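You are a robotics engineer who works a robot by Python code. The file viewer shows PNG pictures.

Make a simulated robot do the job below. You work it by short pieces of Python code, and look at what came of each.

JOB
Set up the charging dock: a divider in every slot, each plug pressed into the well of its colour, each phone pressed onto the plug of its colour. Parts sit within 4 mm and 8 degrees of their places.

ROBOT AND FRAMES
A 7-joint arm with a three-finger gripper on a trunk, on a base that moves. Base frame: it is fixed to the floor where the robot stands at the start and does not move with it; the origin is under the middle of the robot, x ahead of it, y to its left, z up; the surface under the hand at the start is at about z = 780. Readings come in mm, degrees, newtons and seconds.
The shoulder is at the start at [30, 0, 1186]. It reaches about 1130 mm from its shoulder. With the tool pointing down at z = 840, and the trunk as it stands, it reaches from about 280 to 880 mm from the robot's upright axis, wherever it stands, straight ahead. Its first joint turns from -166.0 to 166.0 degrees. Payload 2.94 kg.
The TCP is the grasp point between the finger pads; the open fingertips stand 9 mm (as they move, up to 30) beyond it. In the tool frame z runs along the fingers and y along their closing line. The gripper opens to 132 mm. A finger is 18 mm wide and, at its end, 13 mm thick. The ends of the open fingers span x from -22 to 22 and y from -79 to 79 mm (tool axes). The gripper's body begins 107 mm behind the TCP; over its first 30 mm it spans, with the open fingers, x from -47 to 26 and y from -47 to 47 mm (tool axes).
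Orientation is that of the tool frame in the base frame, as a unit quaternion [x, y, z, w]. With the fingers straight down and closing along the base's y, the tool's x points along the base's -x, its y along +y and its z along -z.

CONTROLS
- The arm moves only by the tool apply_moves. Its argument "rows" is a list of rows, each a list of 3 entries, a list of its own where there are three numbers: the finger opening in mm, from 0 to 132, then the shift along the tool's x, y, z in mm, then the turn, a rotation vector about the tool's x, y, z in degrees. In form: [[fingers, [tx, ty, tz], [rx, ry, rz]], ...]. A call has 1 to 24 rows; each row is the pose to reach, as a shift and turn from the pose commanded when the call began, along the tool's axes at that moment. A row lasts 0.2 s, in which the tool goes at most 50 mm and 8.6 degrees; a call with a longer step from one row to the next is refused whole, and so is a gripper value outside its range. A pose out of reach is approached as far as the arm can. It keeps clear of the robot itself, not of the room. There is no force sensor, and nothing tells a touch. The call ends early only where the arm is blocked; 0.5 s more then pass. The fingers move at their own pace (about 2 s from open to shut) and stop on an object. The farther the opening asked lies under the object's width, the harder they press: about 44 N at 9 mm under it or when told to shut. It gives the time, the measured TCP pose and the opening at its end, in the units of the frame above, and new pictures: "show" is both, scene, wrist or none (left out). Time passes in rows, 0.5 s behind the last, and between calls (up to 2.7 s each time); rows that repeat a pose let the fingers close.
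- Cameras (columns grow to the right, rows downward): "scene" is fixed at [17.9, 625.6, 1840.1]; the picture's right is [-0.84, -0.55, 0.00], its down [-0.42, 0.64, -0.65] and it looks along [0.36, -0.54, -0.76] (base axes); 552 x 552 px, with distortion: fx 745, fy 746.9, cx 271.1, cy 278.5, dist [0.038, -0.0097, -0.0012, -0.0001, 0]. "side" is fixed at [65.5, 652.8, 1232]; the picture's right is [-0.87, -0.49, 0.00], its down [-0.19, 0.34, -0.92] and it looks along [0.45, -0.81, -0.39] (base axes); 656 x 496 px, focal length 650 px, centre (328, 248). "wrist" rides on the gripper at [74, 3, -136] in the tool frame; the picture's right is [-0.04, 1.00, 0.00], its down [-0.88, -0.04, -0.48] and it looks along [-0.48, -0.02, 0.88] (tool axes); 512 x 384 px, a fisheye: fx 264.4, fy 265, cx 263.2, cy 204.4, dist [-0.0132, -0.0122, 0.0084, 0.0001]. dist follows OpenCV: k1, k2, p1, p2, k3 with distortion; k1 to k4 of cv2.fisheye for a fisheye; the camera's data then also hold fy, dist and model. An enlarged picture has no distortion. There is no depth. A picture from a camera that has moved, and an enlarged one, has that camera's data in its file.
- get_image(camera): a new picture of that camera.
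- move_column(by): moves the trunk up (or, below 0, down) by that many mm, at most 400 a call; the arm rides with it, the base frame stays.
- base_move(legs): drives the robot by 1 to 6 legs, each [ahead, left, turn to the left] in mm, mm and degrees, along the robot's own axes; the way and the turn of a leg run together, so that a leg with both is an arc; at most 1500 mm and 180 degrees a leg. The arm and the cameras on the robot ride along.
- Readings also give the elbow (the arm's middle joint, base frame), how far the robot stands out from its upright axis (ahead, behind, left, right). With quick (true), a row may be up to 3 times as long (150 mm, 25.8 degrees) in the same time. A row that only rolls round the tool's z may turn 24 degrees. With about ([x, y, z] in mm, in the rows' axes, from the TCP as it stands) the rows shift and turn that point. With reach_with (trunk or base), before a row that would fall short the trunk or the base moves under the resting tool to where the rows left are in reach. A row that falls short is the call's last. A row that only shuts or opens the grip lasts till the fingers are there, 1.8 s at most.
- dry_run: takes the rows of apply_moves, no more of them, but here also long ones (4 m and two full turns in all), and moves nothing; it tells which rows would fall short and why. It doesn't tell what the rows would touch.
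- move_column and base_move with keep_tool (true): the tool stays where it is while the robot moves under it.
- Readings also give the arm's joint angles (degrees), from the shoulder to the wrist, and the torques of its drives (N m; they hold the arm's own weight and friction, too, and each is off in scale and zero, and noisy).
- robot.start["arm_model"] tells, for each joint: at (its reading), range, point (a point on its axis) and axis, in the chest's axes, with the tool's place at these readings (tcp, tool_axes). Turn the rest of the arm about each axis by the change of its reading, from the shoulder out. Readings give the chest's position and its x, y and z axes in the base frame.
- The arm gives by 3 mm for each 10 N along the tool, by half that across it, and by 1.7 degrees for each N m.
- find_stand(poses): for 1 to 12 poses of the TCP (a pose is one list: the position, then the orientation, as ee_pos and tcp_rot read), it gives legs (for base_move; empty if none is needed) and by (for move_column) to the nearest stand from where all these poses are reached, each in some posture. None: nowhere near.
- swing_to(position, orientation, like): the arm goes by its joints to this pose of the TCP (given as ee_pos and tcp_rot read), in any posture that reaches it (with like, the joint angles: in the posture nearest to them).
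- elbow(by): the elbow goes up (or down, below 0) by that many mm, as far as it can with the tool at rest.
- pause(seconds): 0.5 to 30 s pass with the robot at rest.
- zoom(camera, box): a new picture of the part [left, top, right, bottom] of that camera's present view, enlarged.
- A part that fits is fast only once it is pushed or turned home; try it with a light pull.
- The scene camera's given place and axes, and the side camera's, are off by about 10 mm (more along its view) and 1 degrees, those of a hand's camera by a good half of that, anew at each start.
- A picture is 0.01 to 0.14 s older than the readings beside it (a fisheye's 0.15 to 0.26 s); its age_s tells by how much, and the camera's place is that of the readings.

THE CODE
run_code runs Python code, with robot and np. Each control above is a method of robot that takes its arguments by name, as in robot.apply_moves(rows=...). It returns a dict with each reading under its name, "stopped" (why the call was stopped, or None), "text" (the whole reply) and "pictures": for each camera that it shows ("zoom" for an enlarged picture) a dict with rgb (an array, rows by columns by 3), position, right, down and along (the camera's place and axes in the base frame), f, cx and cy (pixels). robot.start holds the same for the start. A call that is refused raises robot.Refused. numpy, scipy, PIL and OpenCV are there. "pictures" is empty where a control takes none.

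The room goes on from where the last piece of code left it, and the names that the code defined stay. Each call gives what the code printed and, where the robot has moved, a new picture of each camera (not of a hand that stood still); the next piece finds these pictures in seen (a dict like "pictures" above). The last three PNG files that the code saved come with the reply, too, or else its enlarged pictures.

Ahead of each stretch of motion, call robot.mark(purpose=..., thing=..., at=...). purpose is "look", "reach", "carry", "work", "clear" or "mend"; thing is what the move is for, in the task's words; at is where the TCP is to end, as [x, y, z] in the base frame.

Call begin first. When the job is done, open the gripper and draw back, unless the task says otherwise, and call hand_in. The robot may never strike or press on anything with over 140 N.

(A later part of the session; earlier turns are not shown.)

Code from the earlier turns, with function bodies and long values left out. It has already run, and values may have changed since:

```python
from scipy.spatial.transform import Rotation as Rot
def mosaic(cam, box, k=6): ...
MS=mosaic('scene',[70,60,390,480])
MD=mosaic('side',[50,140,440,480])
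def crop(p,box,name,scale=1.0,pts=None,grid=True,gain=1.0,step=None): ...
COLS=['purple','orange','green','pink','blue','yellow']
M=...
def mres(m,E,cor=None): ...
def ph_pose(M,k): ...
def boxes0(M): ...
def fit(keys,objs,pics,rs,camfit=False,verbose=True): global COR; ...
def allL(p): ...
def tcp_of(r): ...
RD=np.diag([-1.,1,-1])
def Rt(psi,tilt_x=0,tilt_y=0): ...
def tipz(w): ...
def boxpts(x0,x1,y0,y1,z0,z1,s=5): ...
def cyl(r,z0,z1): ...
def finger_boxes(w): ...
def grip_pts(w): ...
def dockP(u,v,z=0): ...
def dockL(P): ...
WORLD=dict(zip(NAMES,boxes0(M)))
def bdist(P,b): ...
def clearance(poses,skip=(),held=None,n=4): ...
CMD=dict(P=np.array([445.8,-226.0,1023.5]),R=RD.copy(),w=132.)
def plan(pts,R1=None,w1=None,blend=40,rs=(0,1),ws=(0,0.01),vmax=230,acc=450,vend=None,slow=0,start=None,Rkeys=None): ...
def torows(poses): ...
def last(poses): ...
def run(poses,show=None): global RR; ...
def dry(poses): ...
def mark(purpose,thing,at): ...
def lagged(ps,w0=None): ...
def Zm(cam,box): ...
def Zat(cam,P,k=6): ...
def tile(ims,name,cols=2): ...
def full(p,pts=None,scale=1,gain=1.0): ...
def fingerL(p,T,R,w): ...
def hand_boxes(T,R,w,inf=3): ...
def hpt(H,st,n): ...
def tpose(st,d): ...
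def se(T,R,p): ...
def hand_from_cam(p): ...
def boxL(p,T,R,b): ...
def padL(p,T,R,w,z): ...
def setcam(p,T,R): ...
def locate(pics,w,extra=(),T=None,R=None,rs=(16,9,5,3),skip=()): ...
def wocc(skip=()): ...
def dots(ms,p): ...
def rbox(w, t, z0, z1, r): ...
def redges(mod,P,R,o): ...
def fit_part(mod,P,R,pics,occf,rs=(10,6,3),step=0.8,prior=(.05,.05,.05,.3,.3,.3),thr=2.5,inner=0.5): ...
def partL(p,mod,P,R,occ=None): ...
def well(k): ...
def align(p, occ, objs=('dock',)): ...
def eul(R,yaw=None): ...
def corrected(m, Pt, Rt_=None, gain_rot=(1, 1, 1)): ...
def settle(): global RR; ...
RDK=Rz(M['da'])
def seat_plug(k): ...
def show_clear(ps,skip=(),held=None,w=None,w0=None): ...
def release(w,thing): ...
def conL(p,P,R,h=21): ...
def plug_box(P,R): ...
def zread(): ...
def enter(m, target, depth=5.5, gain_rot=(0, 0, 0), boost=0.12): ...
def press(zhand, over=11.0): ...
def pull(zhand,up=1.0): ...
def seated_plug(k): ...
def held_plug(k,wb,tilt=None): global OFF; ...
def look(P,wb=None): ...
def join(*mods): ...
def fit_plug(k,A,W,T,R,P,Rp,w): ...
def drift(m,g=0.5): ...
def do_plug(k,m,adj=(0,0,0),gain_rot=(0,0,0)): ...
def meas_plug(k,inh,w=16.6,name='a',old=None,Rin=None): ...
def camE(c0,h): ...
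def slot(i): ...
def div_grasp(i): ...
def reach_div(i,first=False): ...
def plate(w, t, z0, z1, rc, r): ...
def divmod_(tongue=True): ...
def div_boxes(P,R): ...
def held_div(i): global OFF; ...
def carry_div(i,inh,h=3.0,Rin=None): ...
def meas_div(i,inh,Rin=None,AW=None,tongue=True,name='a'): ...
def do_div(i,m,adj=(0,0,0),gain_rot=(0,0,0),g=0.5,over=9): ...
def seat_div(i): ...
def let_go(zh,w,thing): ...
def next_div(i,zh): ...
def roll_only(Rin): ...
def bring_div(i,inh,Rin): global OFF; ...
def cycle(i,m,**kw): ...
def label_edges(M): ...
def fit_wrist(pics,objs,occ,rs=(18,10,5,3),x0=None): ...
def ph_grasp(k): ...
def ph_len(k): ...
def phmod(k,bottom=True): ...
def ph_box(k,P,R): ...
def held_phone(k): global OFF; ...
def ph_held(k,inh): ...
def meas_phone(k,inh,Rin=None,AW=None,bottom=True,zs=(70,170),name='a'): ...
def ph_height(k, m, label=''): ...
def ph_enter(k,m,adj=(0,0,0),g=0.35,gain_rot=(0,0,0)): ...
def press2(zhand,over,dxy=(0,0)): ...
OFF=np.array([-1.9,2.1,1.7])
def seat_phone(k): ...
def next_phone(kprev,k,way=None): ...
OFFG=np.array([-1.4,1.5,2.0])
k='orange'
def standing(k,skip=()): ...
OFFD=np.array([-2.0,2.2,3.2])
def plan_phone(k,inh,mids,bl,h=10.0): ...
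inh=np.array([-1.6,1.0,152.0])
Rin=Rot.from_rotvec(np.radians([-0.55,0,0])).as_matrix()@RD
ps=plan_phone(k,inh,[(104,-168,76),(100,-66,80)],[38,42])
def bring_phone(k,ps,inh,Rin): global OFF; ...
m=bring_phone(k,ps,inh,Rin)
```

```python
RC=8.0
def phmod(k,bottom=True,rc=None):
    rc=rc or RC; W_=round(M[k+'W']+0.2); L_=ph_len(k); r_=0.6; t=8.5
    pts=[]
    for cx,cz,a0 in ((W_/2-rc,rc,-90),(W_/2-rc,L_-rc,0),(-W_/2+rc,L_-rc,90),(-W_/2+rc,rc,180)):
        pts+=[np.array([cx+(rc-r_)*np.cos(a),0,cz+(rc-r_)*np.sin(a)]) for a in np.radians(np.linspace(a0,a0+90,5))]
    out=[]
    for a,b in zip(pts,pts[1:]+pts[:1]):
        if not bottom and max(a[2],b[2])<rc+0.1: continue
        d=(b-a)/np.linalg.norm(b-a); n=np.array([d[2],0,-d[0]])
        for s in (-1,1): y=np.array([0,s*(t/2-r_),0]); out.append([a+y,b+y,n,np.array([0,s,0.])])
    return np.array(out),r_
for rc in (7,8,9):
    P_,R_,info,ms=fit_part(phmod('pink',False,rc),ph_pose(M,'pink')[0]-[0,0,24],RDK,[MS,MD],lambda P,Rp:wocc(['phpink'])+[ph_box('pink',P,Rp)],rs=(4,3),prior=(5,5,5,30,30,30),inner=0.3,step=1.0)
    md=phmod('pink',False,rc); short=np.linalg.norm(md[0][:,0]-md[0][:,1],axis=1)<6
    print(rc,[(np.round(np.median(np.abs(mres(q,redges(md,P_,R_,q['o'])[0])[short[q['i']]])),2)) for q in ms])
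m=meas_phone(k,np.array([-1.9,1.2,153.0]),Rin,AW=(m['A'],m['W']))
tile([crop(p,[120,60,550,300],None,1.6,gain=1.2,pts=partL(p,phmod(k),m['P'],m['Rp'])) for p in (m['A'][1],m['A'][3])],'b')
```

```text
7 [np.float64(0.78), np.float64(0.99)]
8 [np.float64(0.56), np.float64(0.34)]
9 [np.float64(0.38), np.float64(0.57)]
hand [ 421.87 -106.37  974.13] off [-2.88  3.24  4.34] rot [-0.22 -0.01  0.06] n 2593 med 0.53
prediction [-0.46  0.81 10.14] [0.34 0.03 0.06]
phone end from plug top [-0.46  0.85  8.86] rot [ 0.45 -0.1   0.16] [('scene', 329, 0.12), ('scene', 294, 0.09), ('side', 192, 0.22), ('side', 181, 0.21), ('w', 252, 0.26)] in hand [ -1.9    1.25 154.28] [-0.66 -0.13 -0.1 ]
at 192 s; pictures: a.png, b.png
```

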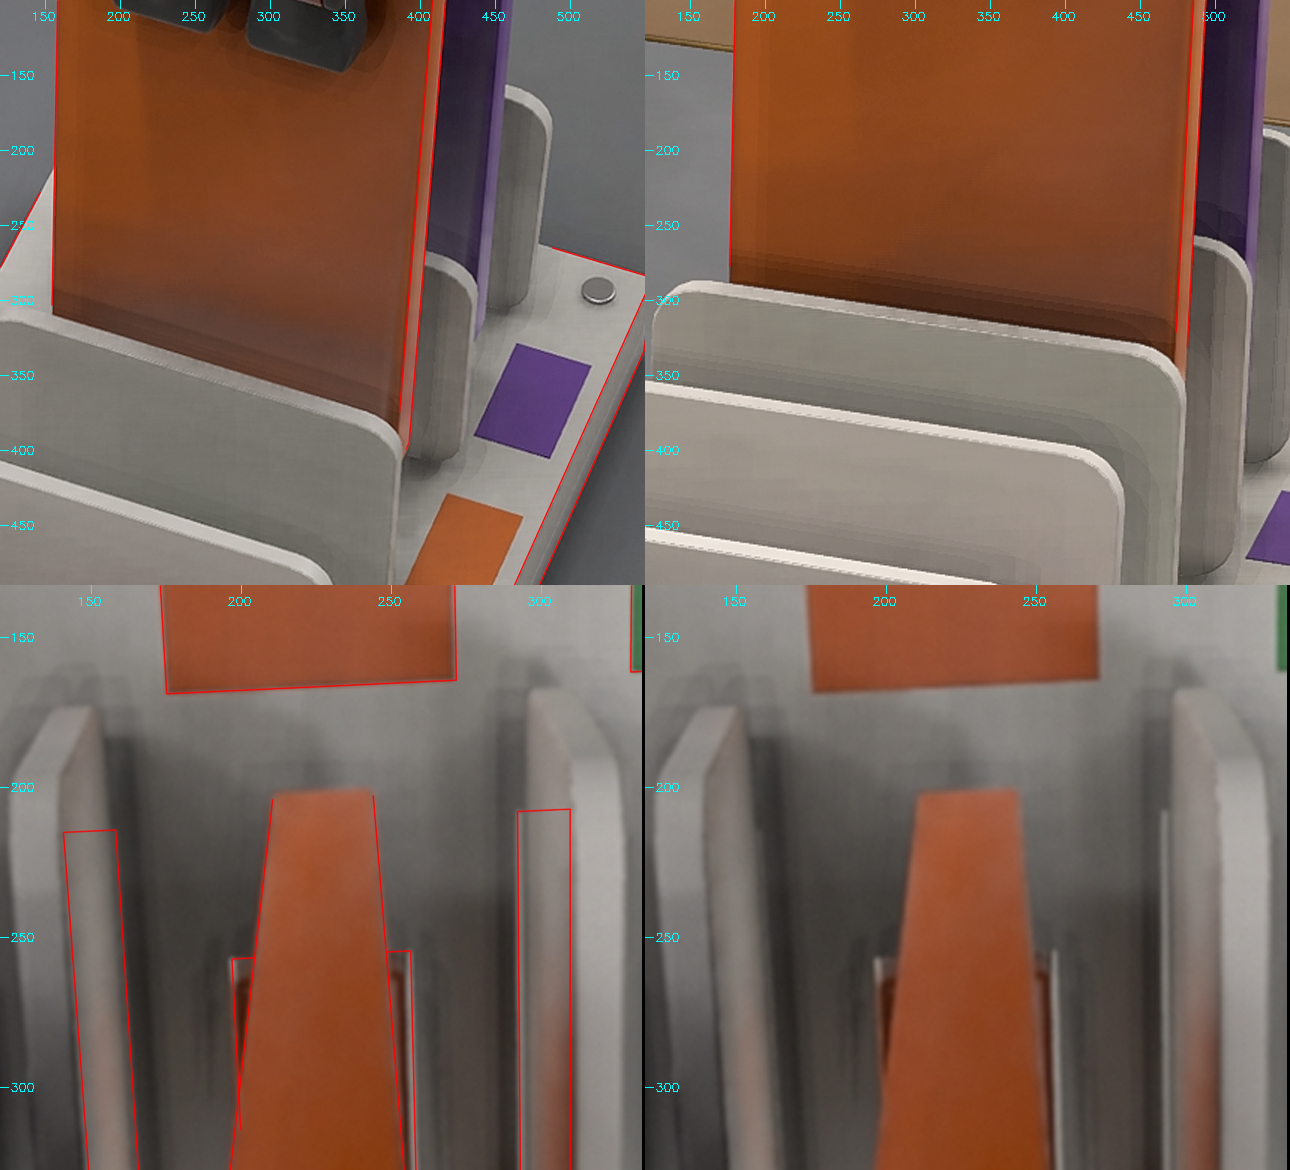

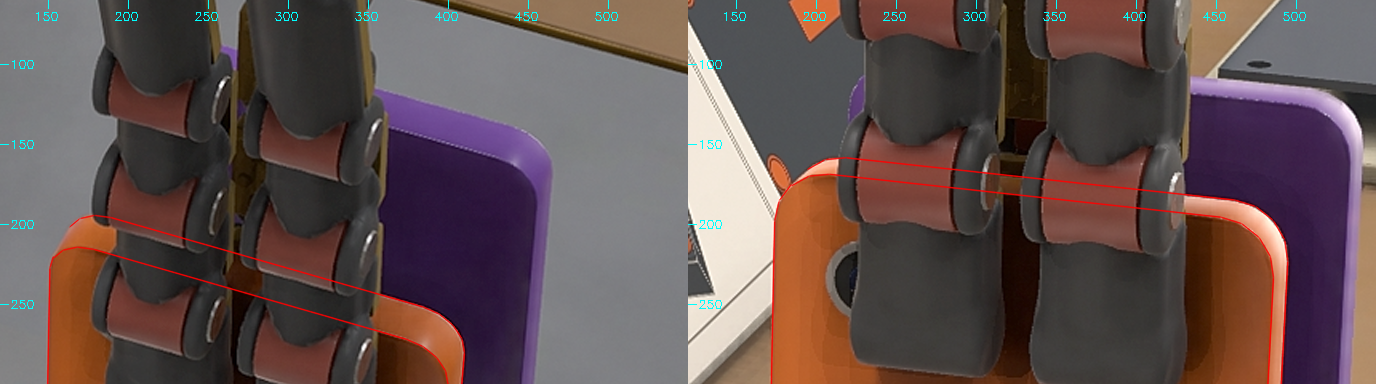

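```python
OFFM=np.array([-2.3,2.3,0])
def do_phone(k,m,**kw):
    global OFF
    zr=zread()-(m['P']-well(k))[2]+8
    zh=ph_enter(k,m,**kw); left=zread()-zr; print('left to go by reading',left)
    if left>4.2: return None
    z1=press2(zh,13); print('pressed reading',z1,'expected',zr)
    if z1-zr>2.5: return None
    pull(zh,-1.9); settle(); print('rose in all',zread()-z1)
    OFF=np.array([-2.2,2.3,1.9])
    return meas_phone(k,m['inh'],m['Rin'],zs=(60,140))
m3=do_phone(k,m,g=0.4)
```

```text
t=193.1 n=5 pos [ 422.5 -105.8  965.7] err [-2.63  4.19  3.36] rot err [-0.01  0.11  0.  ] w 8.3 stopped None
entered by about 6.3 of 5.0
left to go by reading 0.05787078174512317
t=194.2 n=4 pos [ 423.3 -107.8  965.6] err [-1.83  2.19 13.33] rot err [0.17 0.71 0.  ] w 8.3 stopped None
pressed: tau [-1.03, -8.93, -13.1, -5.22, 0.19, -1.28, -0.06]
pressed reading 965.6 expected 965.6421292182549
t=195.1 n=4 pos [ 422.1 -107.7  964.9] err [-3.03  2.29  1.53] rot err [0.08 0.35 0.  ] w 8.3 stopped None
pull: rose -0.7 tau [-1.21, -19.09, -22.37, -8.76, 0.02, -0.02, -0.11]
rest 195.6 pos [422.1, -107.6, 965.0] err [-3.03  2.39  1.63] w 8.3 q [15.5, -3.6, 40.4, 111.8, 0.1, 31.5, -25.7] tau [-0.16, -19.23, -22.75, -9.5, 0.11, -0.19, -0.06]
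rose in all -0.6000000000000227
hand [ 423.   -107.29  965.41] off [-2.12  2.7   2.04] rot [-0.18  0.17  0.07] n 2509 med 0.53
prediction [ 0.02 -0.08  0.13] [0.51 0.07 0.16]
phone end from plug top [-0.02 -0.13  0.16] rot [0.51 0.06 0.15] [('scene', 317, 0.15), ('scene', 294, 0.22), ('side', 180, 0.18), ('side', 186, 0.17), ('w', 258, 0.18)] in hand [ -1.85   1.2  154.25] [-0.66 -0.14 -0.08]
at 196 s; pictures: scene, wrist, side, a.png
```

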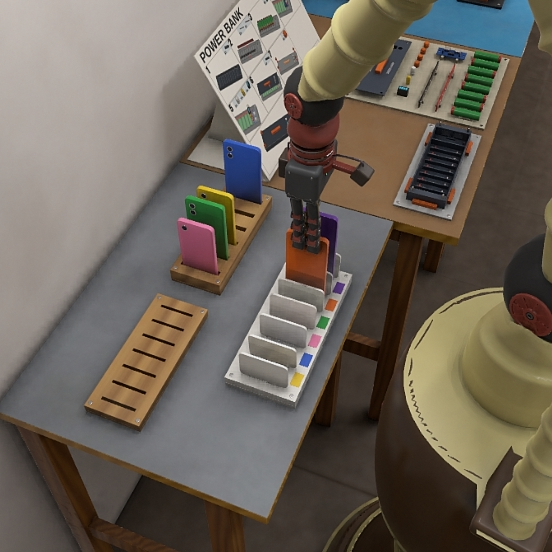

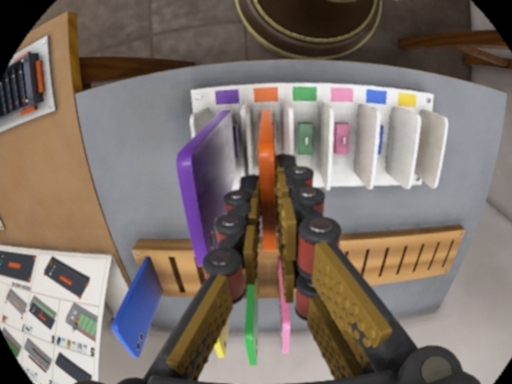

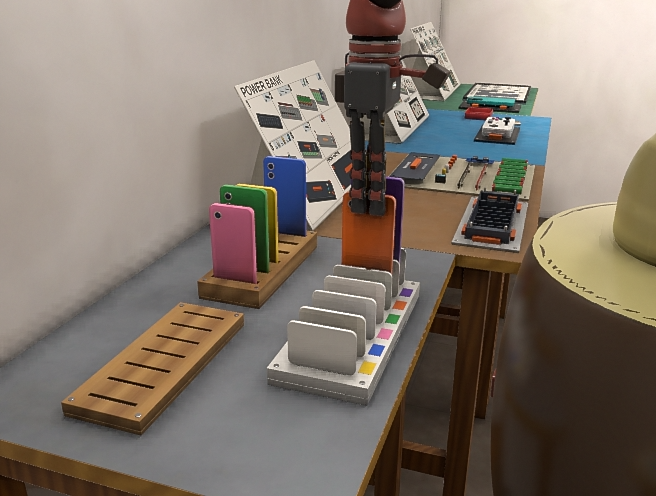

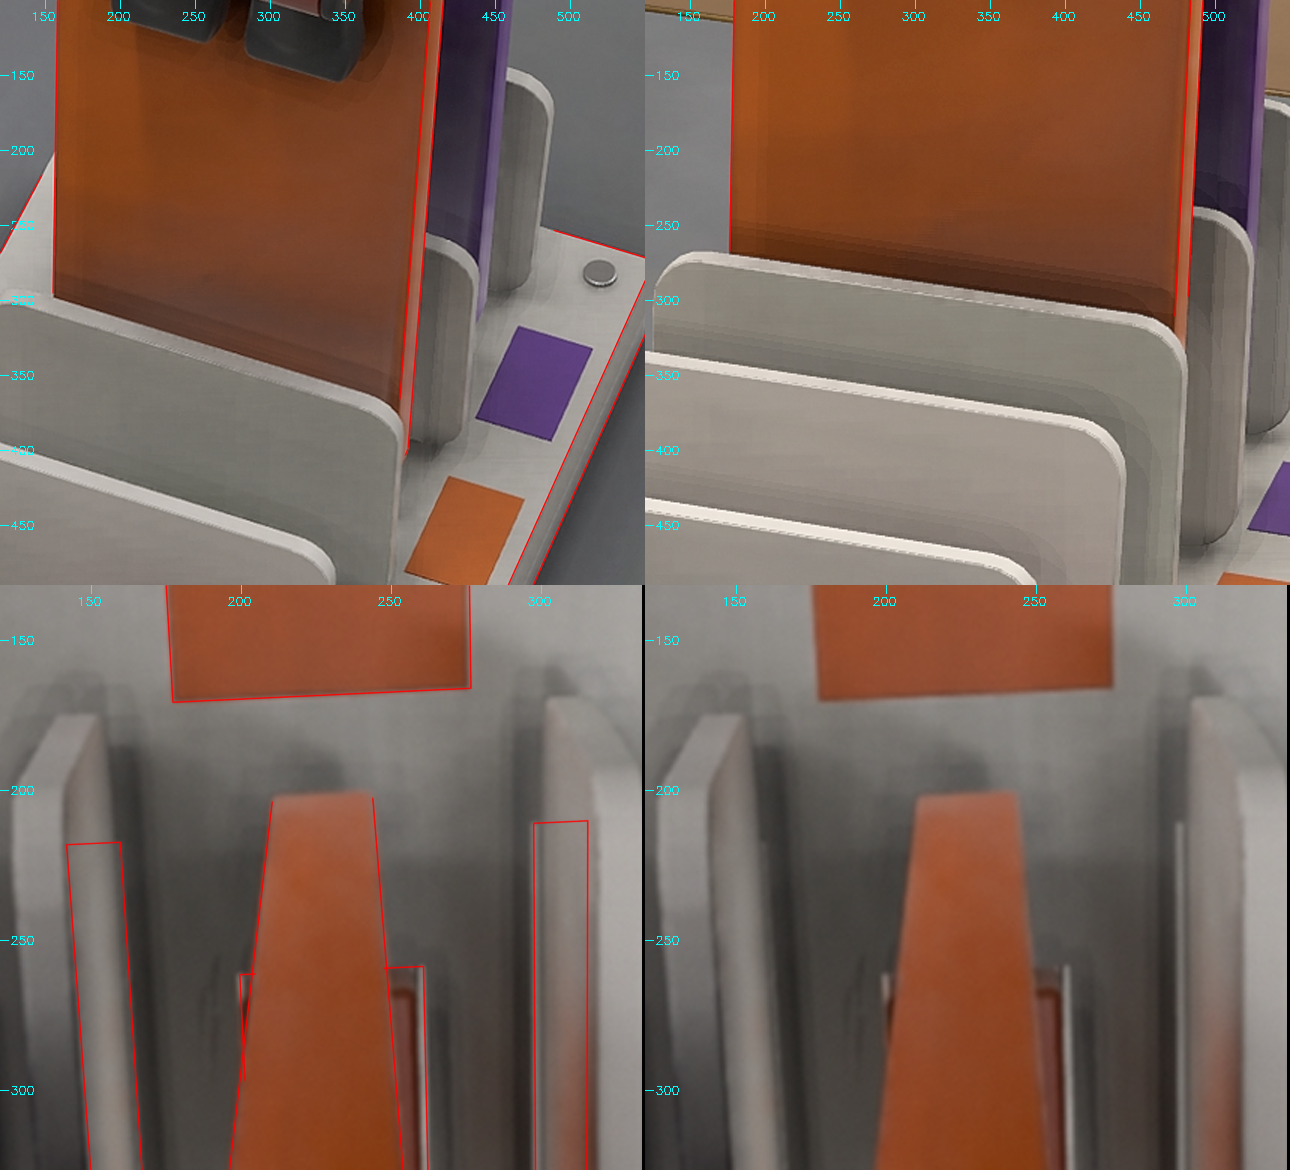

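```python
RC=8.3
def next_phone(kprev,k,way=None):
    release(18,kprev+' phone'); seat_phone(kprev)
    G=ph_grasp(k); R=Rt(M['qa']); p1=CMD['P']+[0,0,60]; up=G-OFFG+[0,0,55]
    up[2]=max(up[2],995)
    ps=plan([p1]+(way or [])+[up,G-OFFG],R,20,blend=[26]+[50]*len(way or [])+[30],ws=(0.3,0.5),vend=45,slow=14)
    show_clear(ps,skip=('table',),w0=18)
    c_=clearance([(P+OFFG,R_,w_) for P,R_,w_ in lagged(ps,18)],skip=('table',),n=1)
    assert c_[0][1]>1.5,c_
    mark('reach',k+' phone',G)
    r=run(ps)
    if np.abs(np.array(r['ee_pos'])-G).max()<4.5: run([(CMD['P'],CMD['R'],0)]); return held_phone(k)
OFFG=np.array([-2.0,1.8,2.0])
k='green'; inh,Rin=next_phone('orange',k)
standing('purple'); standing('orange')
inh=inh+[0,0,0.8]
ps=plan_phone(k,inh,[(106,-88,76),(96,-24,80)],[34,36],h=10.5)
```

```text
t=196.7 n=1 pos [ 422.1 -108.1  967.4] err [-3.03  1.89  4.03] rot err [0.08 0.35 0.  ] w 17.9 stopped None
rows 10 [(('fingers', 'dporange'), 3.7), (('fingers', 'phgreen'), 5.8), (('fingers', 'phyellow'), 6.6), (('fingers', 'dppurple'), 10.9), (('fingers', 'phpink'), 12.2)]
t=199.2 n=10 pos [626.1 -98.2 947.5] err [-1.7   1.3   4.29] rot err [-0.   -0.   -0.01] w 19.9 stopped None
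t=200.3 n=1 pos [625.6 -96.9 945. ] err [-2.2   2.6   1.79] rot err [-0.01  0.11 -0.01] w 8.2 stopped None
hand [625.61 -97.69 945.12] off [-2.18  1.81  1.91] rot [-0.12 -0.07  0.01] n 2790 med 0.43
phone [ -0.1    0.33 -23.73] rot [ 0.29 -0.01  0.02] rot in hand [-0.42  0.04 -0.01] [('scene', 196, 0.21), ('scene', 185, 0.11), ('side', 131, 0.08), ('side', 126, 0.12), ('w', 198, 0.24)] in hand [  0.06   0.66 159.88]
purple standing: end from plug top [ 0.45 -1.91 -0.09] top [-0.1  -0.42 -0.09] rot [-0.53 -0.19  0.34] [('scene', 390, 0.21), ('scene', 413, 0.21), ('side', 184, 0.39), ('side', 300, 0.21)]
orange standing: end from plug top [ 0.18 -0.76  0.06] top [ 0.31 -1.86  0.05] rot [0.42 0.05 0.25] [('scene', 468, 0.15), ('scene', 451, 0.26), ('side', 215, 0.22), ('side', 319, 0.22)]
rows 6 [(('held', 'dv2'), 16.8), (('held', 'dv3'), 18.2), (('held', 'phpink'), 22.3), (('held', 'dporange'), 24.4), (('held', 'dv1'), 31.6)]
all rows 11
at 200 s; pictures: scene, wrist, side, a.png
```

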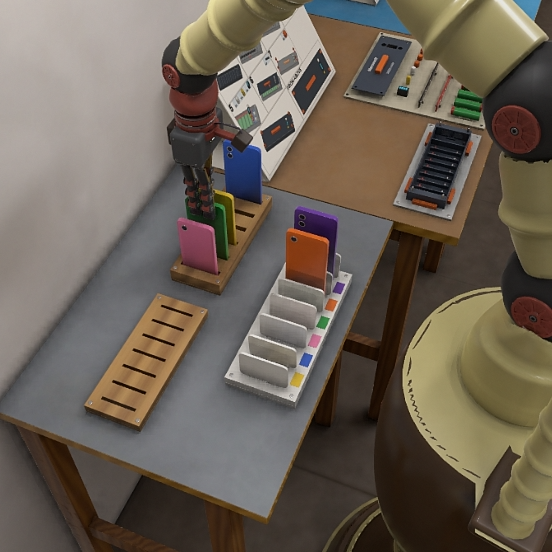

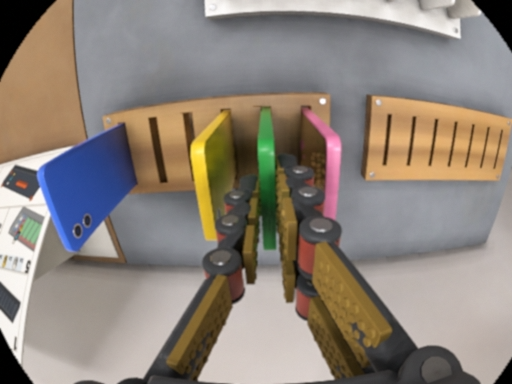

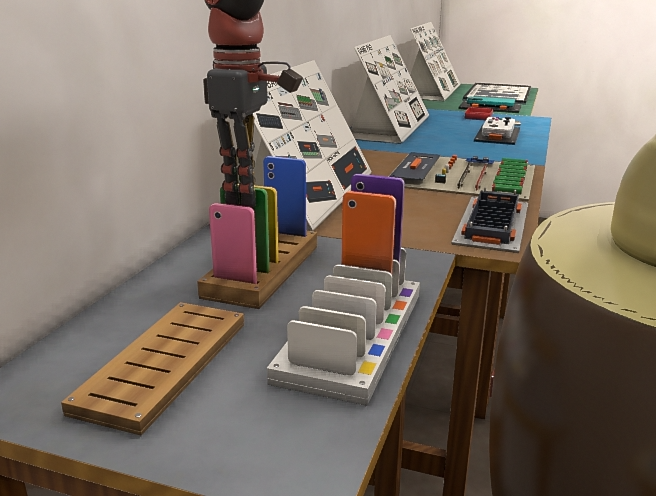

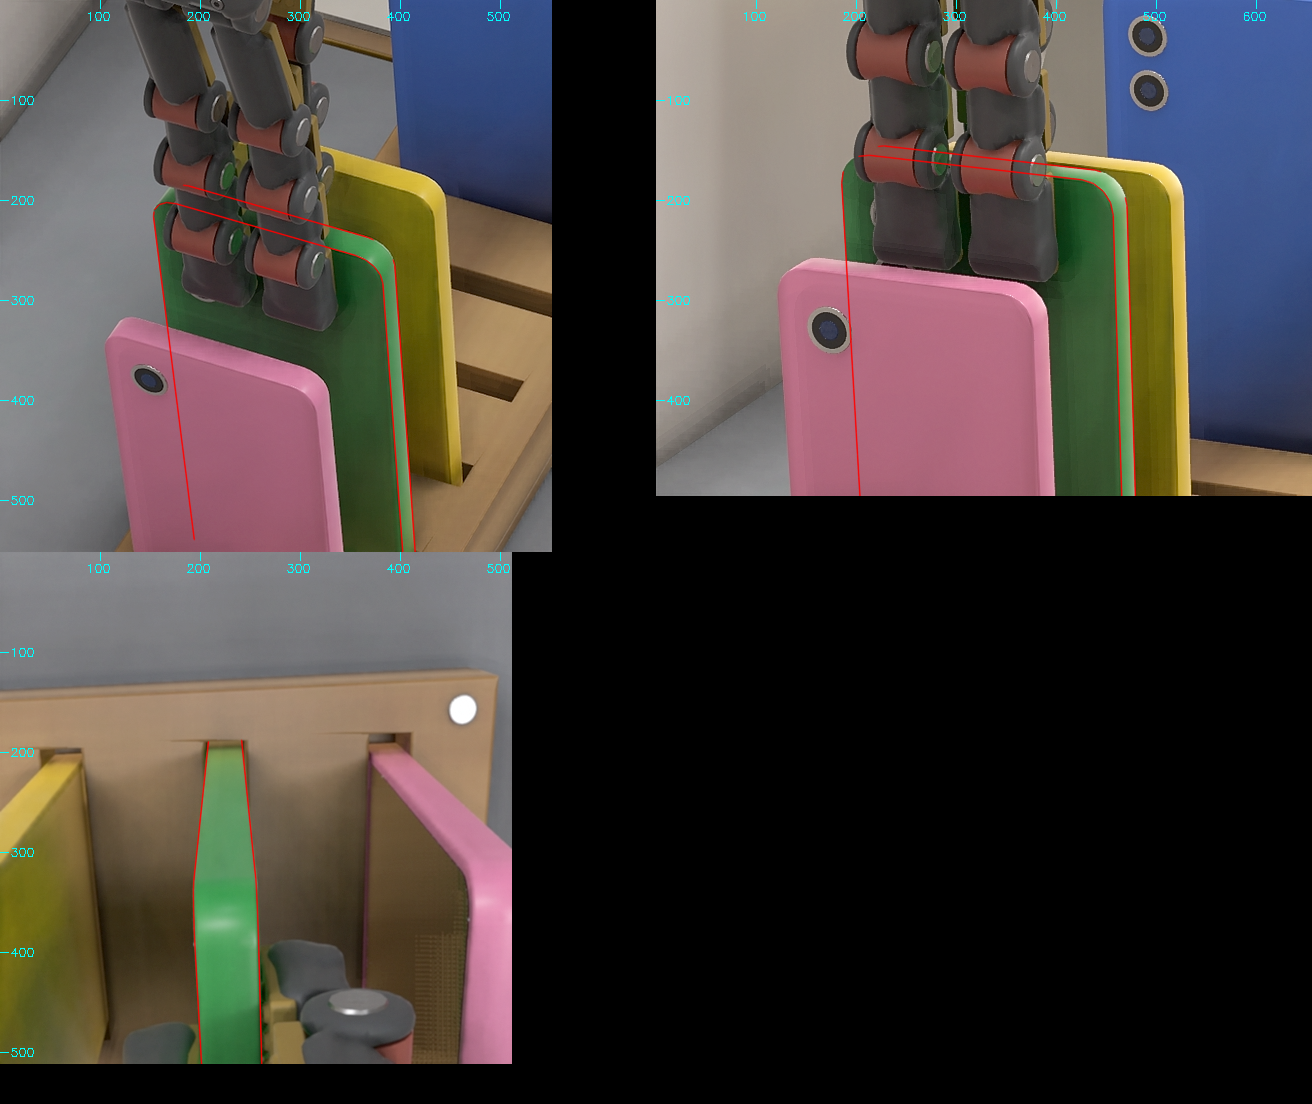

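```python
m=bring_phone(k,ps,inh,Rin)
```

```text
t=203.1 n=11 pos [416.5 -65.7 984.4] err [-2.47  1.94  5.43] rot err [-0.01  0.11  0.  ] w 8.2 stopped None
rest 203.6 pos [417.0, -65.2, 982.6] err [-1.97  2.44  3.63] w 8.2 q [9.7, -7.0, 39.8, 114.1, 0.2, 33.0, -20.0] tau [-0.33, -16.16, -20.62, -8.27, 0.03, -0.01, -0.02]
hand [417.38 -64.84 983.14] off [-1.59  2.8   4.17] rot [-0.19 -0.03  0.04] n 2653 med 0.49
prediction [ 0.51 -0.02 11.47] [0.23 0.04 0.05]
phone end from plug top [ 0.78 -0.15 12.45] rot [ 0.16 -0.08  0.11] [('scene', 343, 0.25), ('scene', 319, 0.08), ('side', 200, 0.33), ('side', 200, 0.29), ('w', 259, 0.54)] in hand [ -0.21   0.52 159.7 ] [-0.35 -0.08 -0.06]
at 204 s; pictures: scene, wrist, side, a.png
```

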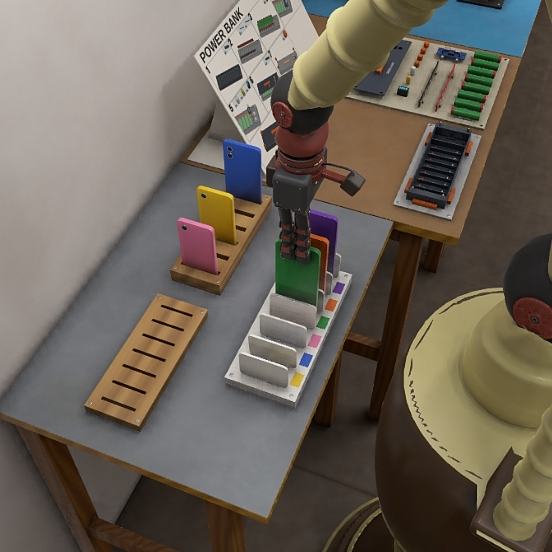

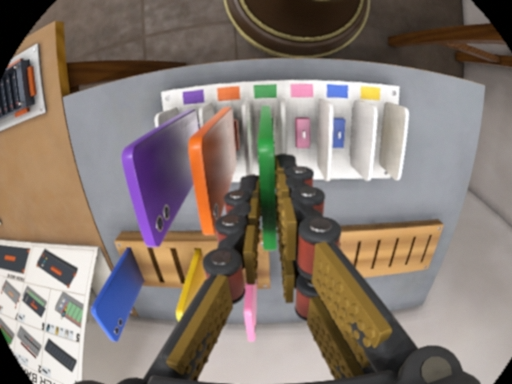

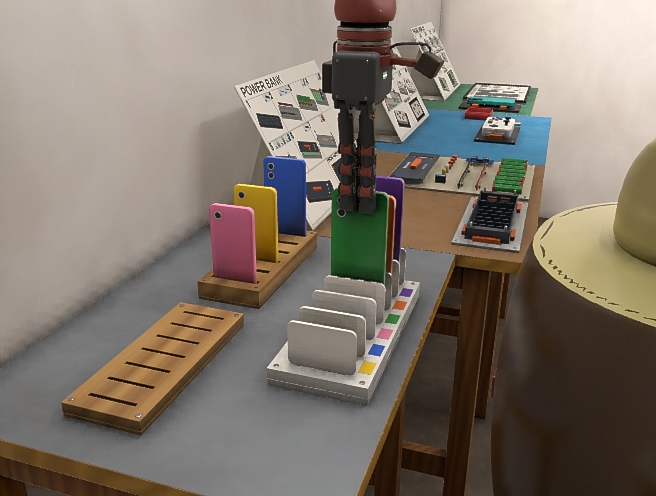

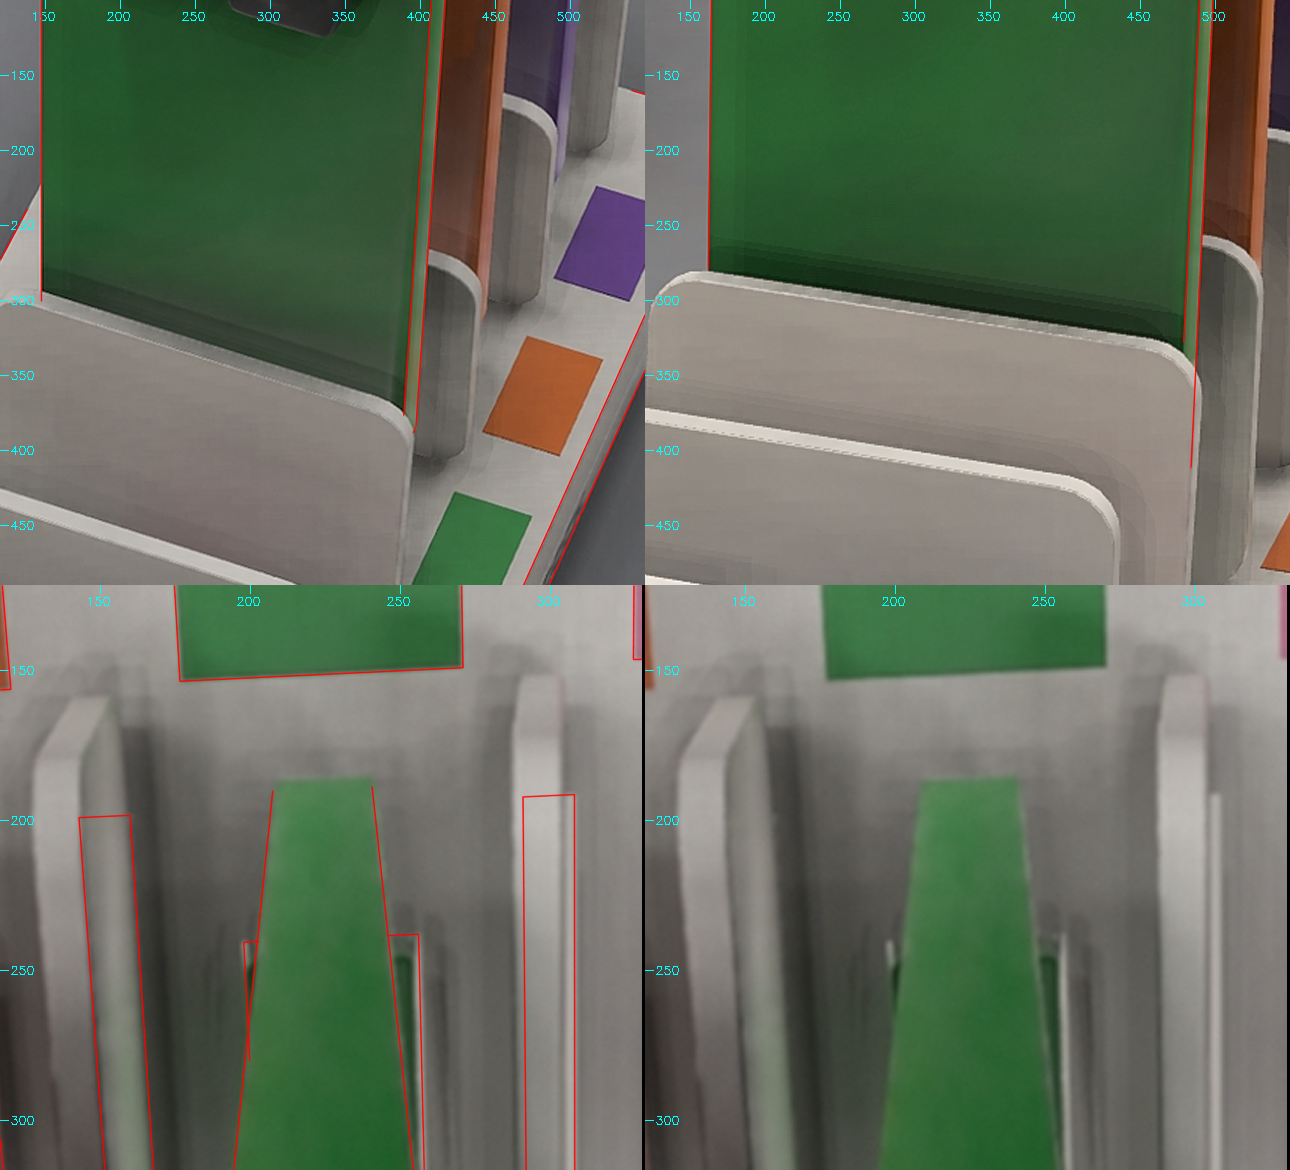

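```python
def div_state(Wp=(),extra=(),name='a'):
    Sm=mosaic('scene',[225,225,365,395]); Dm=mosaic('side',[275,225,425,385]); out=[]; L={0:[],1:[]}; res={}
    for i in range(7):
        best=None
        for t0 in (-4,0,4):
            R_=RDK@Rot.from_euler('x',t0,degrees=True).as_matrix(); P_=slot(i)+[0,0,-7]+R_[:,2]*7.5
            occf=lambda P,Rp:wocc([f'dv{i}'])+div_boxes(P,Rp)+list(extra)
            P_,R_,info,ms=fit_part(divmod_(False),P_,R_,[Sm,Dm]+list(Wp),occf,rs=(5,3),prior=(1,3,3,0.5,5,5),inner=0.5,step=1.5,thr=1.5)
            e=np.concatenate([mres(q,redges(divmod_(False),P_,R_,q['o'])[0]) for q in ms]); sc_=(np.abs(e)<0.8).sum()
            if best is None or sc_>best[0]: best=(sc_,P_,R_,len(e))
        sc_,P_,R_,n_=best; res[i]=(P_,R_)
        print(i,'foot',(P_-slot(i))@RDK,'top',(P_+R_[:,2]*57-slot(i))@RDK,'rot',eul(R_),sc_,n_)
        for j,p in enumerate((Sm,Dm)): L[j]+=partL(p,divmod_(False),P_,R_,wocc([f'dv{i}'])+div_boxes(P_,R_)+list(extra))
    tile([full(Sm,L[0],0.85),full(Dm,L[1],0.85)],name); return res
ex=hand_boxes(m['T'],m['R'],9,2)+[ph_box(k,m['P'],m['Rp'])]
DS=div_state(m['W'][:5],ex)
tile([full(p,gain=1.2) for p in m['W'][:4]],'b')
```

```text
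0 foot [ 0.5  -0.69  0.6 ] top [ 0.52 -5.37 57.41] rot [4.7  0.02 0.05] 134 162
1 foot [-0.25  0.33  1.28] top [-0.26  0.08 58.28] rot [ 0.25 -0.01  0.01] 128 157
2 foot [0.13 0.27 1.34] top [ 0.11  0.36 58.34] rot [-0.09 -0.02 -0.02] 259 341
3 foot [ 0.07 -0.67  1.44] top [ 0.07 -4.63 58.31] rot [ 3.98 -0.    0.01] 324 463
4 foot [ 0.01 -0.84  1.23] top [ 0.07 -0.5  58.23] rot [-0.34  0.06 -0.06] 485 526
5 foot [0.4  0.66 1.32] top [ 0.42  4.53 58.18] rot [-3.9   0.02 -0.02] 544 581
6 foot [ 0.07 -0.25  1.33] top [ 0.06 -0.16 58.33] rot [-0.09 -0.01  0.  ] 542 621
at 204 s; pictures: a.png, b.png
```

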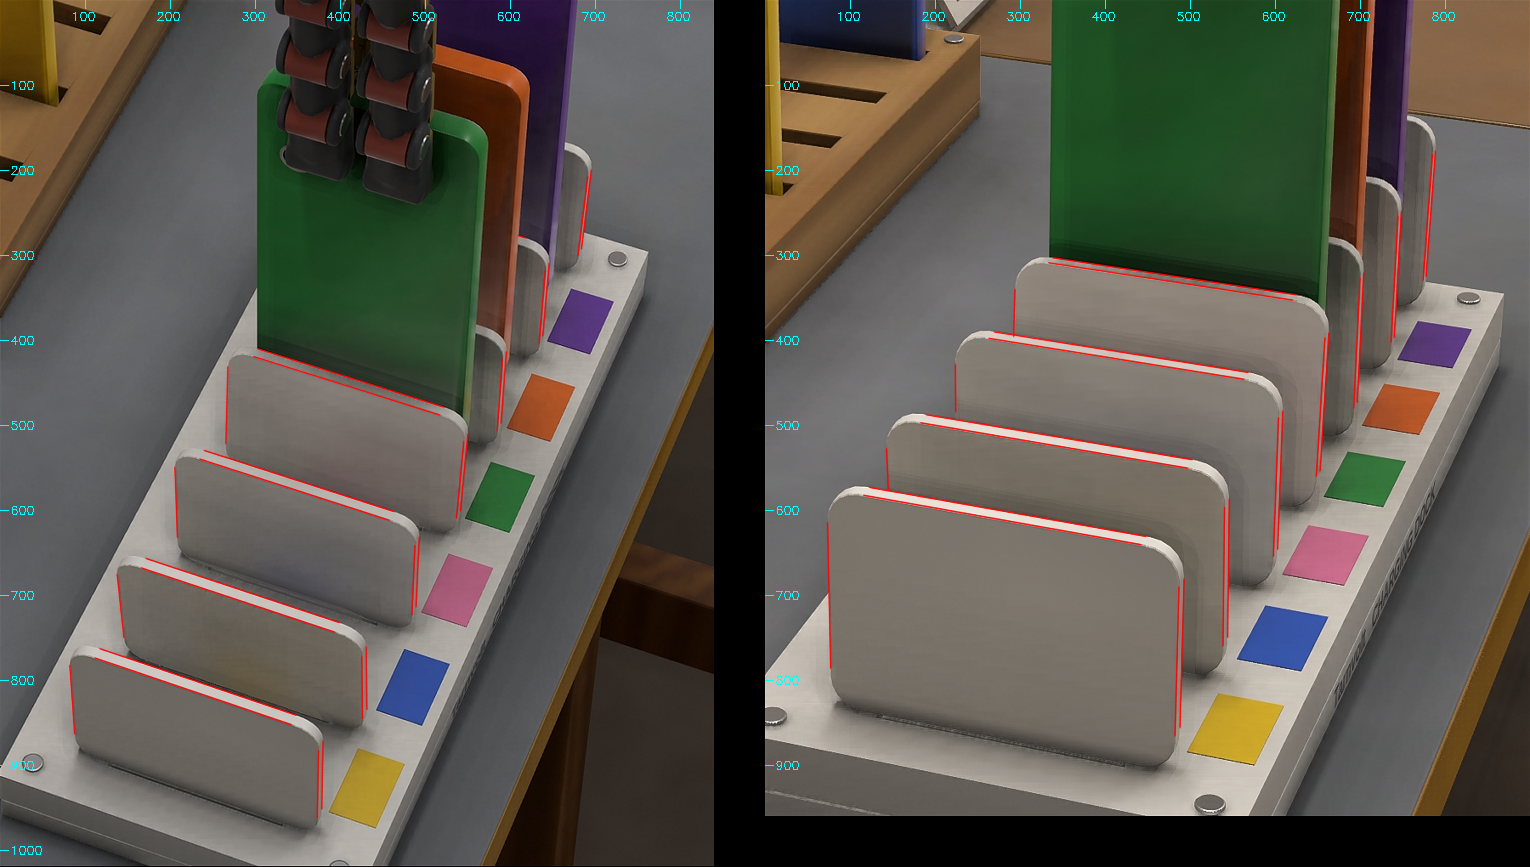

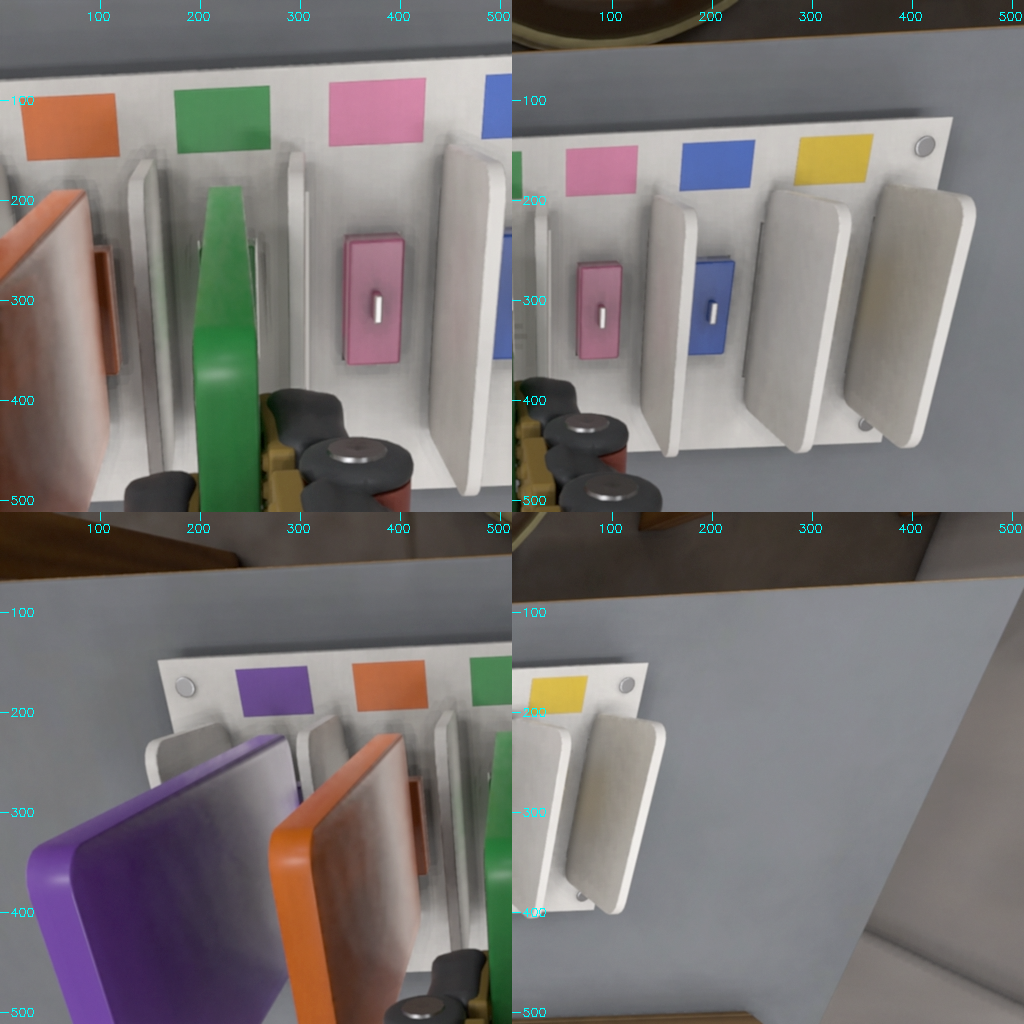

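```python
m3=do_phone('green',m,g=0.4)
print(m3)
```

```text
[ 64,  58,  53]],

       [[149, 149, 149],
        [149, 148, 148],
        [138, 137, 135],
        ...,
        [ 67,  60,  56],
        [ 66,  59,  55],
        [ 65,  59,  54]],

       [[149, 149, 148],
        [152, 152, 151],
        [145, 144, 143],
        ...,
        [ 68,  61,  57],
        [ 67,  60,  56],
        [ 66,  60,  55]],

       ...,

       [[113,  87,  63],
        [114,  88,  64],
        [114,  88,  64],
        ...,
        [ 62,  37,  87],
        [ 61,  36,  86],
        [ 59,  35,  84]],

       [[112,  87,  64],
        [112,  86,  63],
        [113,  87,  63],
        ...,
        [ 62,  36,  87],
        [ 62,  36,  87],
        [ 59,  35,  85]],

       [[112,  87,  64],
        [112,  87,  64],
        [113,  87,  63],
        ...,
        [ 64,  37,  89],
        [ 64,  38,  89],
        [ 62,  37,  87]]], shape=(512, 512, 3), dtype=uint8), 'cam': 'w', '_R': array([[-0.13,  0.87,  0.47],
       [ 0.99,  0.12,  0.06],
       [-0.01,  0.48, -0.88]]), '_g': array([[[147.66, 147.95, 146.94],
        [142.73, 142.59, 141.04],
        [132.93, 132.12, 129.83],
        ...,
        [ 66.67,  59.76,  55.58],
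        [ 65.65,  59.4 ,  54.62],
        [ 64.89,  58.9 ,  53.89]],

       [[148.41, 148.38, 147.65],
        [144.87, 144.47, 143.33],
        [136.5 , 135.55, 133.65],
        ...,
        [ 67.12,  60.06,  55.93],
        [ 66.2 ,  59.64,  55.12],
        [ 65.51,  59.27,  54.46]],

       [[149.53, 149.13, 148.59],
        [147.71, 147.06, 146.26],
        [141.7 , 140.66, 139.26],
        ...,
        [ 67.95,  60.73,  56.58],
        [ 67.08,  60.18,  55.8 ],
        [ 66.47,  59.88,  55.18]],

       ...,

       [[113.01,  86.94,  63.19],
        [113.1 ,  87.01,  63.2 ],
        [113.1 ,  87.05,  63.15],
        ...,
        [ 60.5 ,  36.05,  84.91],
        [ 60.38,  35.58,  85.1 ],
        [ 59.65,  35.03,  84.47]],

       [[112.47,  86.95,  63.6 ],
        [112.69,  86.96,  63.47],
        [112.97,  86.99,  63.3 ],
        ...,
        [ 61.67,  36.52,  86.62],
        [ 61.48,  36.23,  86.57],
        [ 60.7 ,  35.86,  85.9 ]],

       [[112.15,  86.93,  63.81],
        [112.42,  86.91,  63.61],
        [112.89,  86.91,  63.39],
        ...,
        [ 62.55,  36.9 ,  87.68],
        [ 62.45,  36.82,  87.57],
        [ 61.74,  36.6 ,  86.93]]], shape=(512, 512, 3), dtype=float32)}, {'position': array([ 345.8 ,  -77.23, 1099.  ]), 'right': array([-0.13,  0.99,  0.  ]), 'down': array([0.87, 0.12, 0.47]), 'along': array([ 0.47,  0.06, -0.88]), 'f': 567.7, 'cx': -124.2, 'cy': 84.6, 'age_s': 0.24, 'rgb': array([[[152, 145, 140],
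        [150, 144, 138],
        [150, 144, 138],
        ...,
        [109, 103, 100],
        [110, 104, 102],
        [111, 104, 103]],

       [[152, 146, 140],
        [152, 146, 140],
        [152, 146, 140],
        ...,
        [109, 104, 100],
        [109, 104, 101],
        [109, 102, 100]],

       [[153, 149, 141],
        [153, 148, 141],
        [154, 149, 141],
        ...,
        [111, 105, 102],
        [109, 104, 100],
        [109, 104, 101]],

       ...,

       [[165, 157, 151],
        [165, 157, 151],
        [165, 157, 152],
        ...,
        [151, 142, 136],
        [150, 141, 134],
        [152, 144, 137]],

       [[165, 157, 151],
        [163, 156, 150],
        [166, 158, 153],
        ...,
        [152, 143, 136],
        [151, 143, 135],
        [149, 141, 133]],

       [[164, 156, 150],
        [163, 156, 150],
        [165, 157, 152],
        ...,
        [149, 141, 134],
        [150, 142, 134],
        [151, 143, 134]]], shape=(512, 512, 3), dtype=uint8), 'cam': 'w', '_R': array([[-0.13,  0.87,  0.47],
       [ 0.99,  0.12,  0.06],
       [-0.01,  0.48, -0.88]]), '_g': array([[[151.62, 145.31, 139.61],
        [151.24, 145.15, 139.22],
        [151.1 , 145.25, 139.1 ],
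        ...,
        [109.28, 103.32, 100.25],
        [109.67, 103.61, 101.2 ],
        [110.02, 103.58, 101.75]],

       [[152.24, 146.51, 140.17],
        [152.11, 146.41, 139.97],
        [151.99, 146.41, 139.82],
        ...,
        [109.4 , 103.49, 100.33],
        [109.45, 103.67, 100.89],
        [109.51, 103.48, 101.15]],

       [[153.42, 148.28, 141.07],
        [153.51, 148.26, 141.03],
        [153.5 , 148.2 , 140.89],
        ...,
        [109.62, 103.66, 100.52],
        [109.41, 103.86, 100.84],
        [109.22, 103.71, 100.98]],

       ...,

       [[164.67, 156.74, 150.92],
        [164.62, 156.67, 151.19],
        [164.69, 156.61, 151.64],
        ...,
        [150.82, 142.04, 135.39],
        [150.68, 142.24, 135.28],
        [150.64, 142.46, 135.38]],

       [[164.4 , 156.6 , 150.69],
        [164.42, 156.67, 151.05],
        [164.78, 156.83, 151.75],
        ...,
        [150.76, 142.1 , 135.16],
        [150.55, 142.22, 134.76],
        [150.43, 142.31, 134.52]],

       [[164.05, 156.33, 150.4 ],
        [164.13, 156.49, 150.85],
        [164.64, 156.79, 151.72],
        ...,
        [150.38, 141.95, 134.84],
        [150.32, 142.15, 134.36],
        [150.39, 142.35, 134.07]]], shape=(512, 512, 3), dtype=float32)}, {'position': array([ 345.8 ,  -77.23, 1099.  ]), 'right': array([-0.13,  0.99,  0.  ]), 'down': array([0.87, 0.12, 0.47]), 'along': array([ 0.47,  0.06, -0.88]), 'f': 738.3, 'cx': 576.9, 'cy': 58.8, 'age_s': 0.24, 'rgb': array([[[110, 112, 117],
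        [111, 114, 119],
        [111, 114, 119],
        ...,
        [193, 189, 186],
        [192, 188, 185],
        [192, 188, 185]],

       [[111, 113, 117],
        [111, 113, 118],
        [111, 113, 118],
        ...,
        [194, 190, 186],
        [193, 189, 185],
        [192, 187, 183]],

       [[111, 112, 117],
        [111, 113, 118],
        [111, 113, 118],
        ...,
        [196, 192, 188],
        [194, 190, 185],
        [193, 189, 184]],

       ...,

       [[ 42,  65, 131],
        [ 40,  64, 130],
        [ 43,  66, 133],
        ...,
        [150, 144, 139],
        [151, 145, 141],
        [152, 145, 142]],

       [[ 42,  64, 132],
        [ 44,  66, 133],
        [ 44,  67, 134],
        ...,
        [150, 144, 139],
        [151, 144, 140],
        [150, 143, 140]],

       [[ 43,  65, 133],
        [ 44,  66, 134],
        [ 44,  67, 135],
        ...,
        [150, 144, 139],
        [150, 143, 139],
        [153, 145, 142]]], shape=(512, 512, 3), dtype=uint8), 'cam': 'w', '_R': array([[-0.13,  0.87,  0.47],
       [ 0.99,  0.12,  0.06],
       [-0.01,  0.48, -0.88]]), '_g': array([[[110.59, 112.78, 117.59],
        [110.78, 113.26, 118.16],
        [110.83, 113.67, 118.55],
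        ...,
        [193.58, 189.49, 186.26],
        [192.72, 188.63, 185.25],
        [192.28, 188.08, 184.67]],

       [[110.83, 112.69, 117.47],
        [110.94, 113.06, 117.92],
        [111.03, 113.46, 118.25],
        ...,
        [194.37, 190.23, 186.63],
        [193.38, 189.23, 185.39],
        [192.79, 188.5 , 184.57]],

       [[111.1 , 112.39, 117.44],
        [111.14, 112.78, 117.78],
        [111.29, 113.29, 118.11],
        ...,
        [195.48, 191.32, 187.36],
        [194.51, 190.36, 186.14],
        [193.89, 189.58, 185.26]],

       ...,

       [[ 41.84,  64.75, 131.29],
        [ 42.  ,  65.03, 131.57],
        [ 42.56,  65.54, 132.16],
        ...,
        [150.56, 144.26, 139.98],
        [150.73, 144.25, 140.22],
        [151.03, 144.28, 140.75]],

       [[ 42.53,  64.96, 132.23],
        [ 42.91,  65.52, 132.68],
        [ 43.43,  66.16, 133.22],
        ...,
        [150.56, 144.22, 139.89],
        [150.75, 144.07, 140.1 ],
        [151.11, 144.08, 140.64]],

       [[ 43.05,  65.19, 132.96],
        [ 43.48,  65.83, 133.48],
        [ 43.86,  66.48, 133.92],
        ...,
        [150.44, 144.08, 139.65],
        [150.79, 143.92, 139.95],
        [151.42, 144.09, 140.67]]], shape=(512, 512, 3), dtype=float32)}], 'inh': array([  0.1 ,   0.63, 159.8 ]), 'Rin': array([[-1.  ,  0.  , -0.  ],
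       [ 0.  ,  1.  , -0.01],
       [ 0.  , -0.01, -1.  ]])}
at 208 s; pictures: scene, wrist, side, a.png
```

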